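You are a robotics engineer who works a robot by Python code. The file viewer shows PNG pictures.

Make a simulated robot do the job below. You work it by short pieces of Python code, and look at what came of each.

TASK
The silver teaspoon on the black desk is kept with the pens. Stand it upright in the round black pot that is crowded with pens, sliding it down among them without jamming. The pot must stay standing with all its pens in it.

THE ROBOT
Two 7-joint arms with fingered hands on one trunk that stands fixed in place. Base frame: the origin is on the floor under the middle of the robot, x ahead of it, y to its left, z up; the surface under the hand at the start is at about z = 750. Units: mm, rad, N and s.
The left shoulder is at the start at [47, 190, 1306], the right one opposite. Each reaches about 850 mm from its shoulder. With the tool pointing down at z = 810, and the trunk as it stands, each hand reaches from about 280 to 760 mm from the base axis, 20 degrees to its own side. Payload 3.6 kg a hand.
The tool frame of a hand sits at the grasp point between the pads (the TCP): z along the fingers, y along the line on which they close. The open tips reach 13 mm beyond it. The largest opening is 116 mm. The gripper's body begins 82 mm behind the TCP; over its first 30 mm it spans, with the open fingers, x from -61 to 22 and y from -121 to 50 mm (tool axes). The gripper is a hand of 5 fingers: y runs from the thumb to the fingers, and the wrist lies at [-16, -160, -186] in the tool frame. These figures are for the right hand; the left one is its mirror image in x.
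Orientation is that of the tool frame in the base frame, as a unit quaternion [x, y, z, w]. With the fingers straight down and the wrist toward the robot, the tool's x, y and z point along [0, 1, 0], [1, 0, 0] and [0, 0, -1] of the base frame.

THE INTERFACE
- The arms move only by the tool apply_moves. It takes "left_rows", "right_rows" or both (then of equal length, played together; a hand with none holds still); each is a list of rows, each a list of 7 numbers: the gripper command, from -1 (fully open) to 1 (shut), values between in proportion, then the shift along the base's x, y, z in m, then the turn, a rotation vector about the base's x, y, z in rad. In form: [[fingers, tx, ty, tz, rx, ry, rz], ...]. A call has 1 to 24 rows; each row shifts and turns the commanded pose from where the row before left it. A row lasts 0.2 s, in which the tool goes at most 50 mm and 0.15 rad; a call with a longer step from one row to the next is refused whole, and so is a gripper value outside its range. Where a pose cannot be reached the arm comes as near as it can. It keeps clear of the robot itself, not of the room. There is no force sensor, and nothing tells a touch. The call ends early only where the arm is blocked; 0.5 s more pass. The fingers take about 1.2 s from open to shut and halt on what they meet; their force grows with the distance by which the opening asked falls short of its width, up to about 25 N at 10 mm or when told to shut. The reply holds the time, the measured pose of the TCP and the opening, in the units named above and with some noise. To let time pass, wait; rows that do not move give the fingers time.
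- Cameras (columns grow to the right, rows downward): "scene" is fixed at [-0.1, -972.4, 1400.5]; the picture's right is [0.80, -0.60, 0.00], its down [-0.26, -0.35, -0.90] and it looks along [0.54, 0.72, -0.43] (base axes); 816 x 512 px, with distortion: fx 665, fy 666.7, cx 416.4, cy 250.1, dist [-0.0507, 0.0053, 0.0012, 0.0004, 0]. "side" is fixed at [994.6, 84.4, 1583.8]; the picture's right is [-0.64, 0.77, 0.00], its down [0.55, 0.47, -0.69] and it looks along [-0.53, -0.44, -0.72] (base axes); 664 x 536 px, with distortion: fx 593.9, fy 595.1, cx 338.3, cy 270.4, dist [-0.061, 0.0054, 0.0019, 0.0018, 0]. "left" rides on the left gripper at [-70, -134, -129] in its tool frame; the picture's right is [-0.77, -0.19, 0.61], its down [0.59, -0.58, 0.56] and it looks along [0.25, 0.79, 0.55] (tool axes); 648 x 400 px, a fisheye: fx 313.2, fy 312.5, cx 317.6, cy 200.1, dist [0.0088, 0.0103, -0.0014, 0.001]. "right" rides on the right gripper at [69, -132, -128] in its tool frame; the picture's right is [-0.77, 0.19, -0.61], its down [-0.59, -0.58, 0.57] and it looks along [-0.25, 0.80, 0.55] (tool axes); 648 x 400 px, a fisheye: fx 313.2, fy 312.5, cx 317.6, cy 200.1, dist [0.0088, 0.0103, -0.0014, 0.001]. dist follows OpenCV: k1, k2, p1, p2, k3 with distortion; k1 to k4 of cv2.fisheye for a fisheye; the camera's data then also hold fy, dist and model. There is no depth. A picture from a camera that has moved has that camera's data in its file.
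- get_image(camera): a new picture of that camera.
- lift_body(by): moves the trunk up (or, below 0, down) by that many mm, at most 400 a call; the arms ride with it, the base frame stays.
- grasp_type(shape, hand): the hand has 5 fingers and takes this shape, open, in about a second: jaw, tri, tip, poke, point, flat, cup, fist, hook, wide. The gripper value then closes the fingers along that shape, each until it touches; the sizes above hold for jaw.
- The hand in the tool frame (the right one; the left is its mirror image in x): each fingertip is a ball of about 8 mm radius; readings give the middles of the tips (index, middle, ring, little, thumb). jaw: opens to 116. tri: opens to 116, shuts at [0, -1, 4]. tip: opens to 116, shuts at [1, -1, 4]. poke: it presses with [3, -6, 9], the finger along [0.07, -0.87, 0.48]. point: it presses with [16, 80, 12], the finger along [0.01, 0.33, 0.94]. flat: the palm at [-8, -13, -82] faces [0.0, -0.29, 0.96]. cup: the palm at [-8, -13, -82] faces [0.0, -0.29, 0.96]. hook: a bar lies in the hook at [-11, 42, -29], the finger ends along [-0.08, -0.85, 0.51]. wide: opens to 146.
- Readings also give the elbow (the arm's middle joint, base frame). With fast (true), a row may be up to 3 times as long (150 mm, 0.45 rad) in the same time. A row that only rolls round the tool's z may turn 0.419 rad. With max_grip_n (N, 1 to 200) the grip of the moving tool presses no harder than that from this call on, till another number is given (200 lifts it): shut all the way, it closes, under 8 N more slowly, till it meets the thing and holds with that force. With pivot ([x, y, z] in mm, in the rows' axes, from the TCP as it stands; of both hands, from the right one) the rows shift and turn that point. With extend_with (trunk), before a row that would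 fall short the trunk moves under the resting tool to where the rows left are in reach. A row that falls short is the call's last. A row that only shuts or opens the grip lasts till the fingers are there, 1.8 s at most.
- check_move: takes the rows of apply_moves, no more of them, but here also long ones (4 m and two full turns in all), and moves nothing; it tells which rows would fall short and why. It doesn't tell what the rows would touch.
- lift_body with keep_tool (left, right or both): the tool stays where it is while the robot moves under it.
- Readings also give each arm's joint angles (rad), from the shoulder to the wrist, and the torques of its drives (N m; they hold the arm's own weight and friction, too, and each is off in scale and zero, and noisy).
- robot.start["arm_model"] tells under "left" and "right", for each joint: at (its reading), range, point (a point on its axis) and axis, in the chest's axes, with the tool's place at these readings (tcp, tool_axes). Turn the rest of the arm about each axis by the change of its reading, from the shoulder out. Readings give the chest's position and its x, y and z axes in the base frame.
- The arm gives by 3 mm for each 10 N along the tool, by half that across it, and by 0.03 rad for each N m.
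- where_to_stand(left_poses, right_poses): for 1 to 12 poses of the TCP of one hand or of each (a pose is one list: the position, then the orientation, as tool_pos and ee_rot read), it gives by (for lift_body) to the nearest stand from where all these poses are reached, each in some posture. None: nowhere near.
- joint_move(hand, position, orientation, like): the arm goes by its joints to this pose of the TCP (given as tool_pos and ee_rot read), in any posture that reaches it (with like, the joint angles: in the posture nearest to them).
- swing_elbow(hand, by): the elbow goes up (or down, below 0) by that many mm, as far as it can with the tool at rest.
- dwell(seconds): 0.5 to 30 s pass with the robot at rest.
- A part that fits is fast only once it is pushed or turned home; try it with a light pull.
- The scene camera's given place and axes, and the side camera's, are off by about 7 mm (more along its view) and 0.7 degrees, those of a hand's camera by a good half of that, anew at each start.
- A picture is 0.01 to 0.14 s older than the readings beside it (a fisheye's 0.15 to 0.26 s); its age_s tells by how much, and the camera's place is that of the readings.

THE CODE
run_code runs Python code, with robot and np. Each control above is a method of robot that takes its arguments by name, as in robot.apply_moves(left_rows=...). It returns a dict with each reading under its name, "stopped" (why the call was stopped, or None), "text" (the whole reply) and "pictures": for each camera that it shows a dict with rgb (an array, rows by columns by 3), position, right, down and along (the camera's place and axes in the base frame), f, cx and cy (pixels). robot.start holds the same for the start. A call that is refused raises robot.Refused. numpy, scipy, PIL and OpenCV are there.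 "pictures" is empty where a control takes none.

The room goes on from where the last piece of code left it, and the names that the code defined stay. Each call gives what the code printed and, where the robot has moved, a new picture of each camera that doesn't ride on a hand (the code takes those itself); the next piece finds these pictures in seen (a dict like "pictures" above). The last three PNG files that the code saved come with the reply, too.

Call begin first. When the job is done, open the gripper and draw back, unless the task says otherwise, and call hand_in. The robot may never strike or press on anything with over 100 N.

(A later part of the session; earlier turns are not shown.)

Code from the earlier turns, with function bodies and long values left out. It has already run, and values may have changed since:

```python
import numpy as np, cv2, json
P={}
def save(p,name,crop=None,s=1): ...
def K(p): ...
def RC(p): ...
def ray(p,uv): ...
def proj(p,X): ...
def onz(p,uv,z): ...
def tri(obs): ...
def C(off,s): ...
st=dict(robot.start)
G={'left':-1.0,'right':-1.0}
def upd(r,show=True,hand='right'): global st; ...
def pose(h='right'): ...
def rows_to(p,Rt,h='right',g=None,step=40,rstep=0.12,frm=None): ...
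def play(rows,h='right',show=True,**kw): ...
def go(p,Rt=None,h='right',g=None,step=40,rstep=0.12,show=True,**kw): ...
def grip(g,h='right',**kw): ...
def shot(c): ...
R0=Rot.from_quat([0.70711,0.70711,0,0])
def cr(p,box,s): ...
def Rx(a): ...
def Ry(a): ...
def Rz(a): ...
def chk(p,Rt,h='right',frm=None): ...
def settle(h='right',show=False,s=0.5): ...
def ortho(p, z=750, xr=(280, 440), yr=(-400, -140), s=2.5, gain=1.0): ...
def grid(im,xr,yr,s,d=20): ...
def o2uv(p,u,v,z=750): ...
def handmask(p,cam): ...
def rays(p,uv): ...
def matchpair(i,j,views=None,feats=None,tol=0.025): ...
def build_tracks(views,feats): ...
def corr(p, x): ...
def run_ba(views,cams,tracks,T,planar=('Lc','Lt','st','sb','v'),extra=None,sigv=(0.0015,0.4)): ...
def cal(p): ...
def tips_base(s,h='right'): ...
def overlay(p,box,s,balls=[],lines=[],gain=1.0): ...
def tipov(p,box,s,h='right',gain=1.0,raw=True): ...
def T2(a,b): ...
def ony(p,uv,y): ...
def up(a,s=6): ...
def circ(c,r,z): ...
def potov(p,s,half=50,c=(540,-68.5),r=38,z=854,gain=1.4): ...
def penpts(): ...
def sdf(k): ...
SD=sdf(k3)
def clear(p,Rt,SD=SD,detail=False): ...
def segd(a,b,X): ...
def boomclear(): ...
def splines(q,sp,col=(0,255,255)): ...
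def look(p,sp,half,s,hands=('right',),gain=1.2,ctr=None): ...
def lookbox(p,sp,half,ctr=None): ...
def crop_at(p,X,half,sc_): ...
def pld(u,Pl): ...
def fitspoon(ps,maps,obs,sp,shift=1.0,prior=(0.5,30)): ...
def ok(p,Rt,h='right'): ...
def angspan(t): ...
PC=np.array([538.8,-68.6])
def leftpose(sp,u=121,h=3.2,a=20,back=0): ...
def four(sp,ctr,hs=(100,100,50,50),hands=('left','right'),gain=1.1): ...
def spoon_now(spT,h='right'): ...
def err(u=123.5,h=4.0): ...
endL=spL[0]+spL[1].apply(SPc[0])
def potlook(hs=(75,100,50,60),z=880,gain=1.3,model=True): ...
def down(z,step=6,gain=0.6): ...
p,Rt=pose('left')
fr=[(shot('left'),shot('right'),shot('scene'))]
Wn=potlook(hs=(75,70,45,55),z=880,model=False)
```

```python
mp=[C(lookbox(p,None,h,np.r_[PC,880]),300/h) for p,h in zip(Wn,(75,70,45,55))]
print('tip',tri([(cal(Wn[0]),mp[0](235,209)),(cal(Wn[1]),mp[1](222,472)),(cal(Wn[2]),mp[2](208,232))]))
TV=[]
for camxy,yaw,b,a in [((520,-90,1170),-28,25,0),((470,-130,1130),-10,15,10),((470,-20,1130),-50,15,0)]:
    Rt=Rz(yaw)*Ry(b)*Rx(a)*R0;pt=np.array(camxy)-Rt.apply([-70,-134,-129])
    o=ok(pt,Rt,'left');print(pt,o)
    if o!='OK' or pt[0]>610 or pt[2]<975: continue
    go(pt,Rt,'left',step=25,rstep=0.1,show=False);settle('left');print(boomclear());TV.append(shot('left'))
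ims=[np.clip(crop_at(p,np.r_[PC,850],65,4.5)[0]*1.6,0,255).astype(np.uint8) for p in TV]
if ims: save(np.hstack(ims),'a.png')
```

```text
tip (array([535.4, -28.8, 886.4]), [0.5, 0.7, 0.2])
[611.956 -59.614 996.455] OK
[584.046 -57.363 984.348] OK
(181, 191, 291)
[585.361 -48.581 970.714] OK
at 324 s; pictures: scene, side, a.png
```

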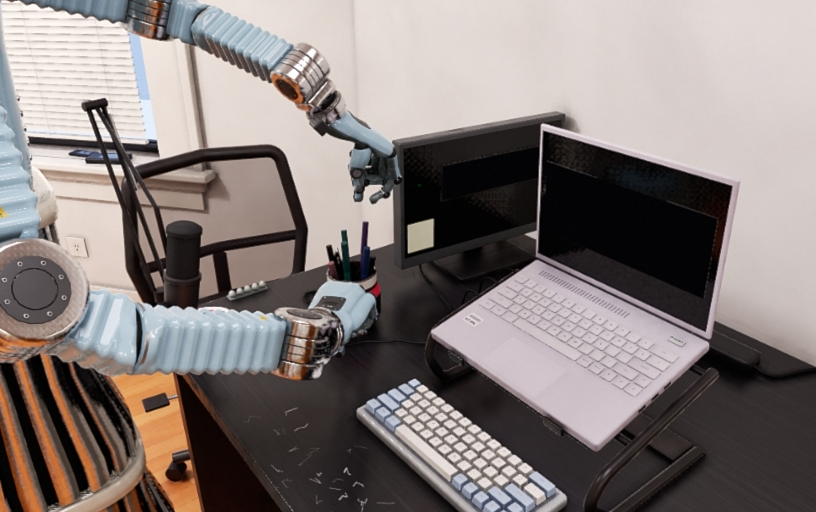

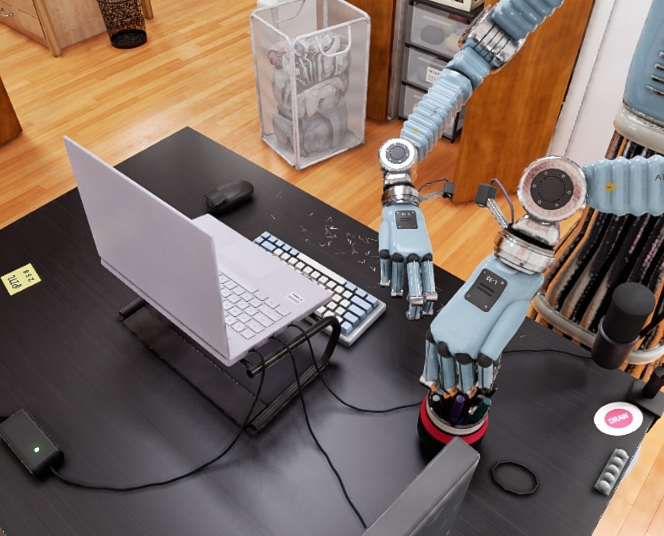

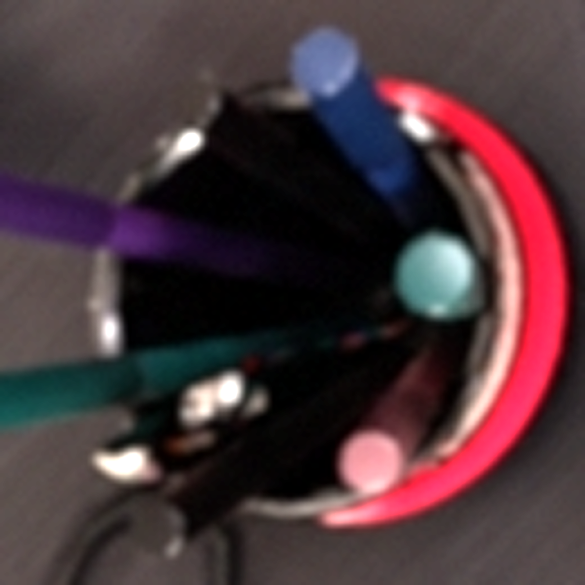

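```python
go([570,-60,1060],None,'left',step=25,show=False)
for camxy,yaw,b,a in [((535,-70,1230),-28,28,0),((525,-100,1230),-28,28,0),((520,-40,1230),-40,25,0)]:
    Rt=Rz(yaw)*Ry(b)*Rx(a)*R0;pt=np.array(camxy)-Rt.apply([-70,-134,-129])
    o=ok(pt,Rt,'left');print(pt,o)
    if o!='OK' or pt[0]>622 or pt[2]<1040: continue
    go(pt,Rt,'left',step=25,rstep=0.1,show=False);settle('left');TV.append(shot('left'))
def bright(im): return (255*(im/255.)**0.55).astype(np.uint8)
cs=[crop_at(p,np.r_[PC,850],50,6) for p in TV[1:]]
for i,c in enumerate(cs): save(bright(c[0]),'abc'[i]+'.png')
```

```text
[ 618.856  -35.307 1053.191] OK
[ 608.856  -65.307 1053.191] OK
[ 616.265  -29.397 1056.455] OK
at 330 s; pictures: scene, side, a.png, b.png, c.png
```

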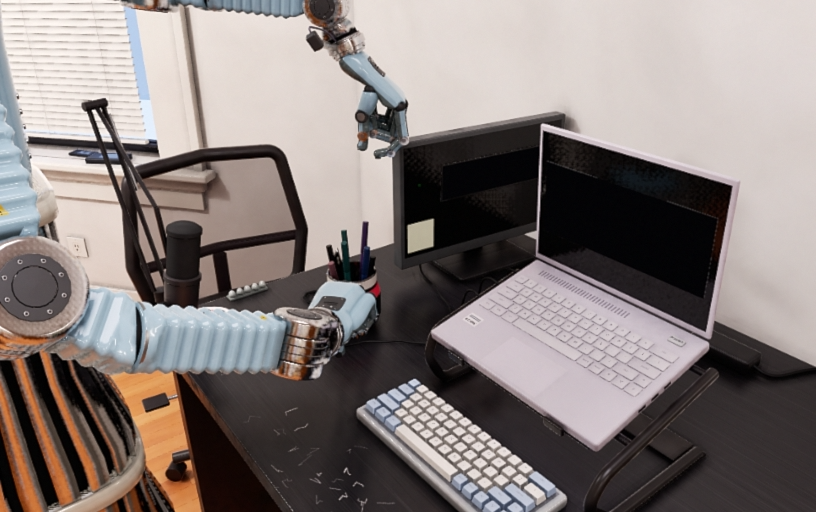

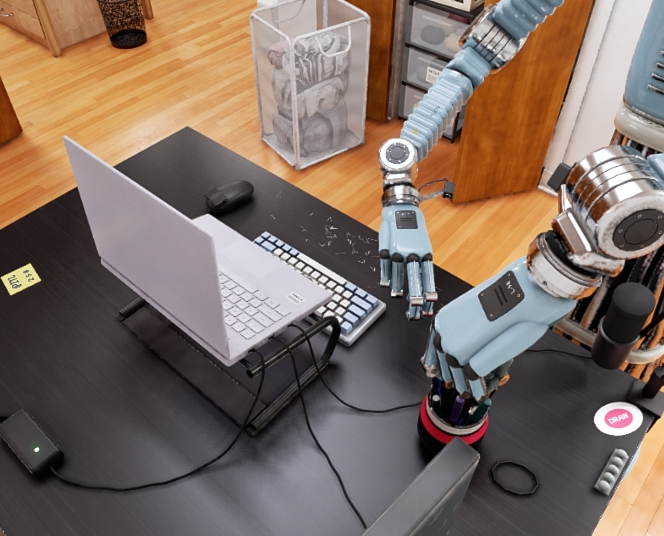

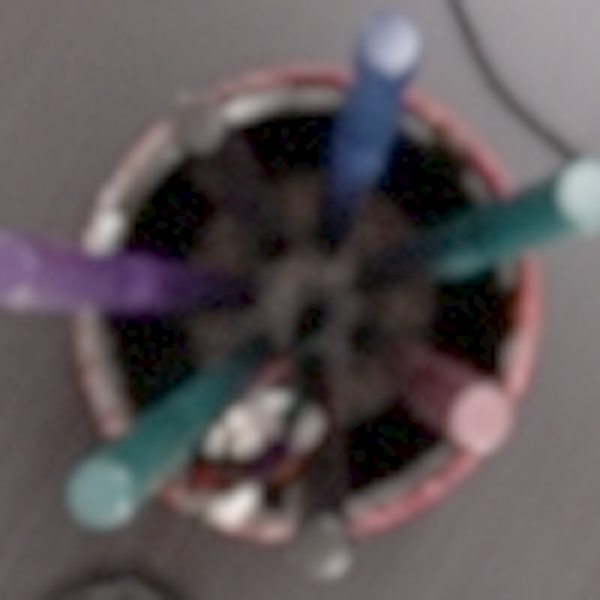

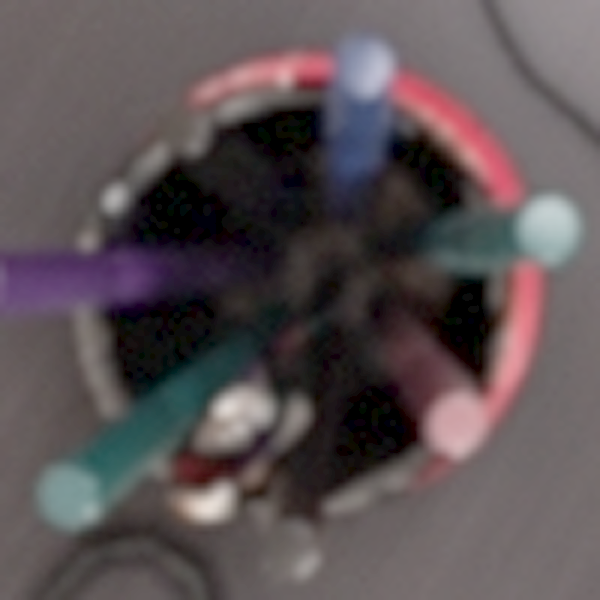

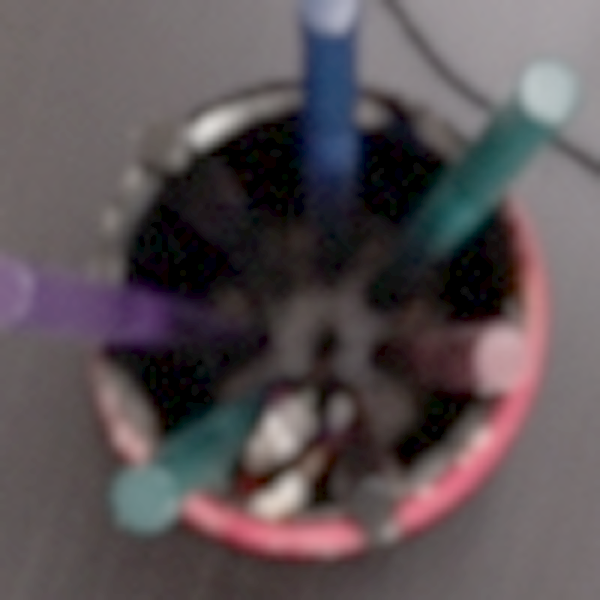

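```python
ends=[onz(cal(p),c[1](*uv),753) for p,c,uv in zip(TV[1:],cs,[(317,302),(330,278),(327,330)])]
tip=np.array([535.4,-28.8,886.4]);e=np.mean(ends,0);dv=tip-e
print(ends,'len',np.linalg.norm(dv),'tilt',np.degrees(np.arccos(dv[2]/np.linalg.norm(dv))))
print(ok([500,40,1170],Rz(-30)*R0,'left'),ok([400,-400,1060],R0))
go([560,-20,1140],Rz(-35)*Ry(12)*R0,'left',step=25,show=False)
go([500,40,1170],Rz(-30)*R0,'left',step=25,show=False);print(boomclear())
go([390,-270,920],None,step=25,show=False)
go([380,-420,1060],Rz(10)*R0,step=30,show=False)
upd(robot.grasp_type(shape='jaw',hand='left'),False);upd(robot.grasp_type(shape='jaw',hand='right'),False)
grip(-1,'left',show=False);grip(-1,show=False)
settle(s=4,show=True);print(st['left_tool_pos'],st['left_width'],boomclear())
fs=shot('scene');fd=shot('side');fl=shot('left');frr=shot('right')
save(np.hstack([cr(P['scene'],(140,180,460,460),2),cr(fs,(140,180,460,460),2)]),'a.png')
save(np.hstack([cr(P['side'],(240,220,560,520),2),cr(fd,(240,220,560,520),2)]),'b.png')
save(np.hstack([bright(crop_at(p,np.r_[PC,860],50,6)[0]) for p in (fl,frr)]),'c.png')
```

```text
[array([536.56 , -69.393, 753.   ]), array([538.541, -68.166, 753.   ]), array([536.722, -70.636, 753.   ])] len 139.45348298024663 tilt 16.94373985010212
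OK OK
(245, 230, 266)
t 343.0 stopped None | right [376.9, -422.1, 1059.5] [0.642, 0.766, 0.001, 0.0] w 115.7 
  q [-1.162, 1.859, 0.403, 1.99, -0.731, -0.119, 2.377] elbow [25.3, -492.8, 1457.2] 
  tips [[8.7, 64.6, 5.2], [-10.2, 67.1, 4.0], [-27.2, 66.2, -0.7], [-43.7, 63.3, -17.9], [-0.2, -66.0, 4.3]]
[501.1, 37.8, 1169.7] 115.4 (246, 231, 267)
at 343 s; pictures: scene, side, a.png, b.png, c.png
```

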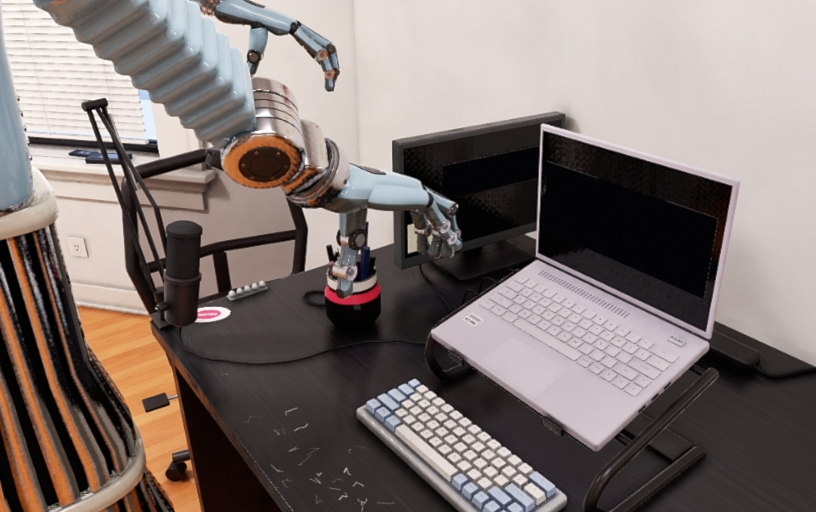

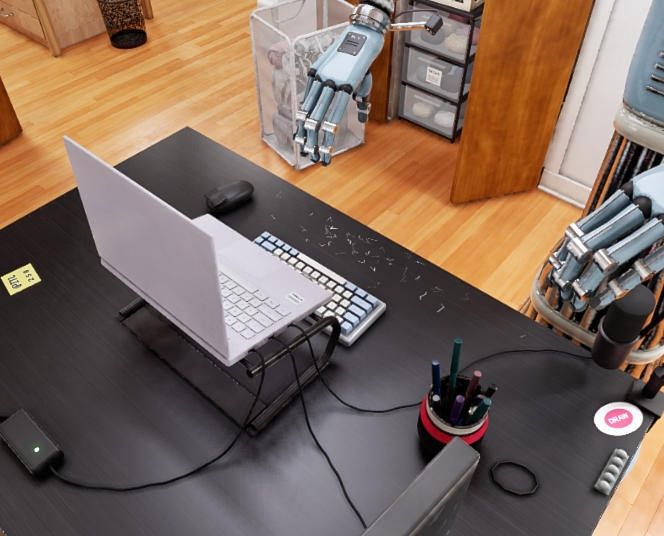

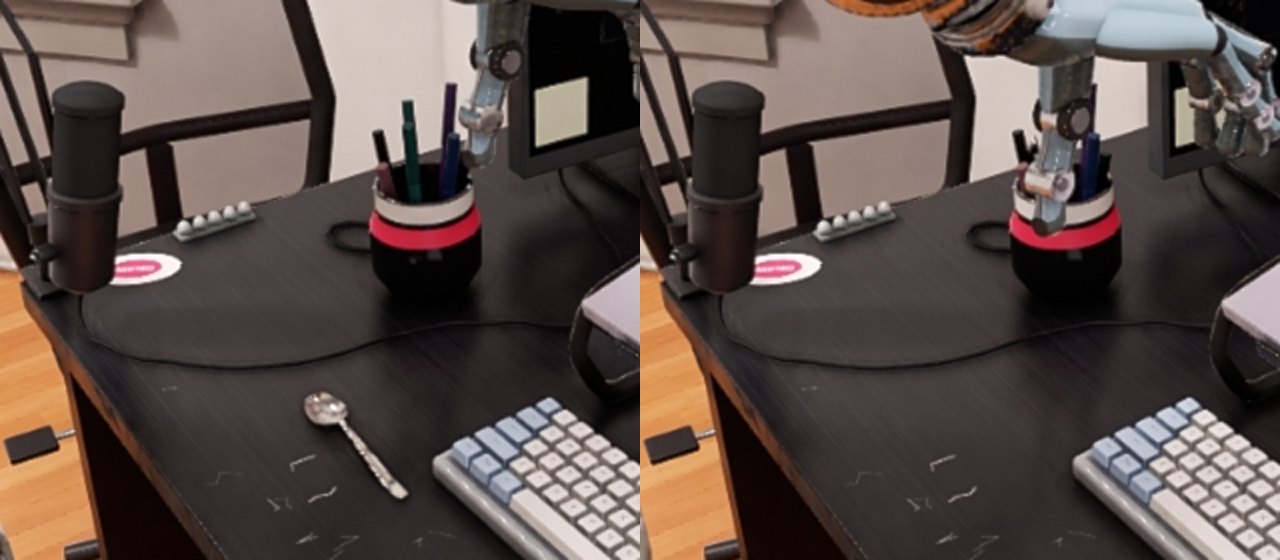

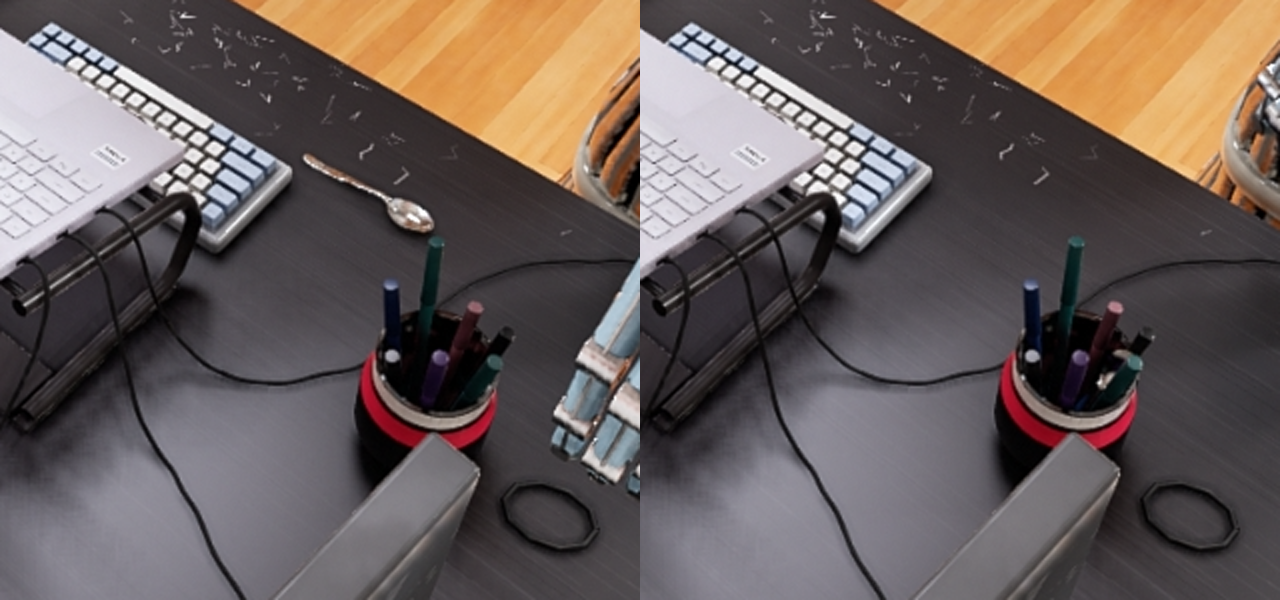

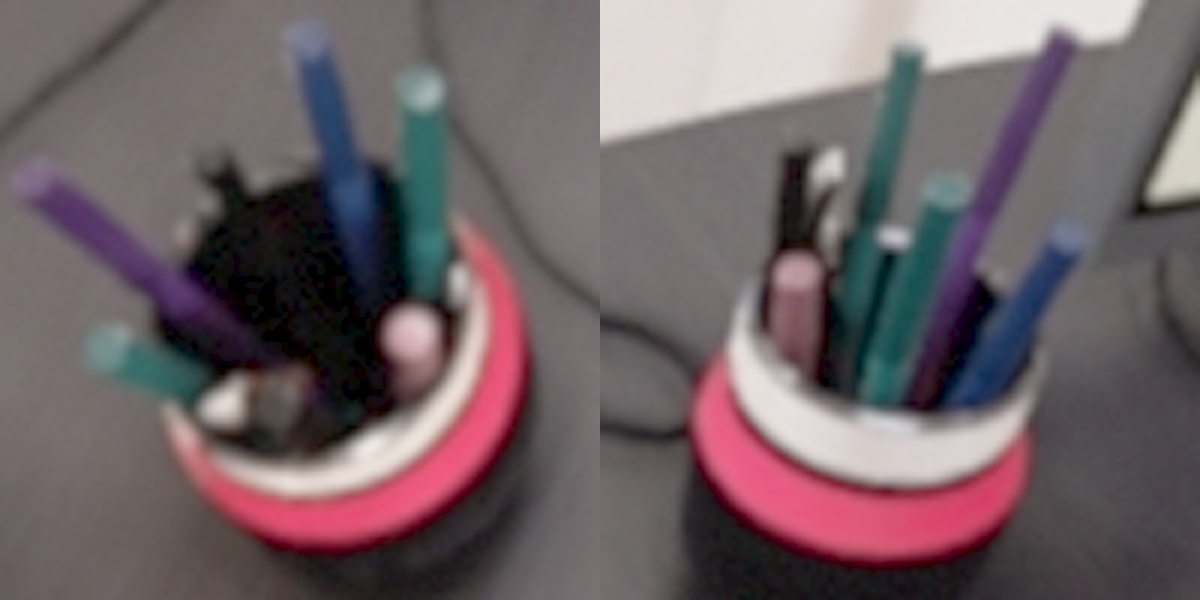

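Request:
hand_in()

```text
Handed in.
```

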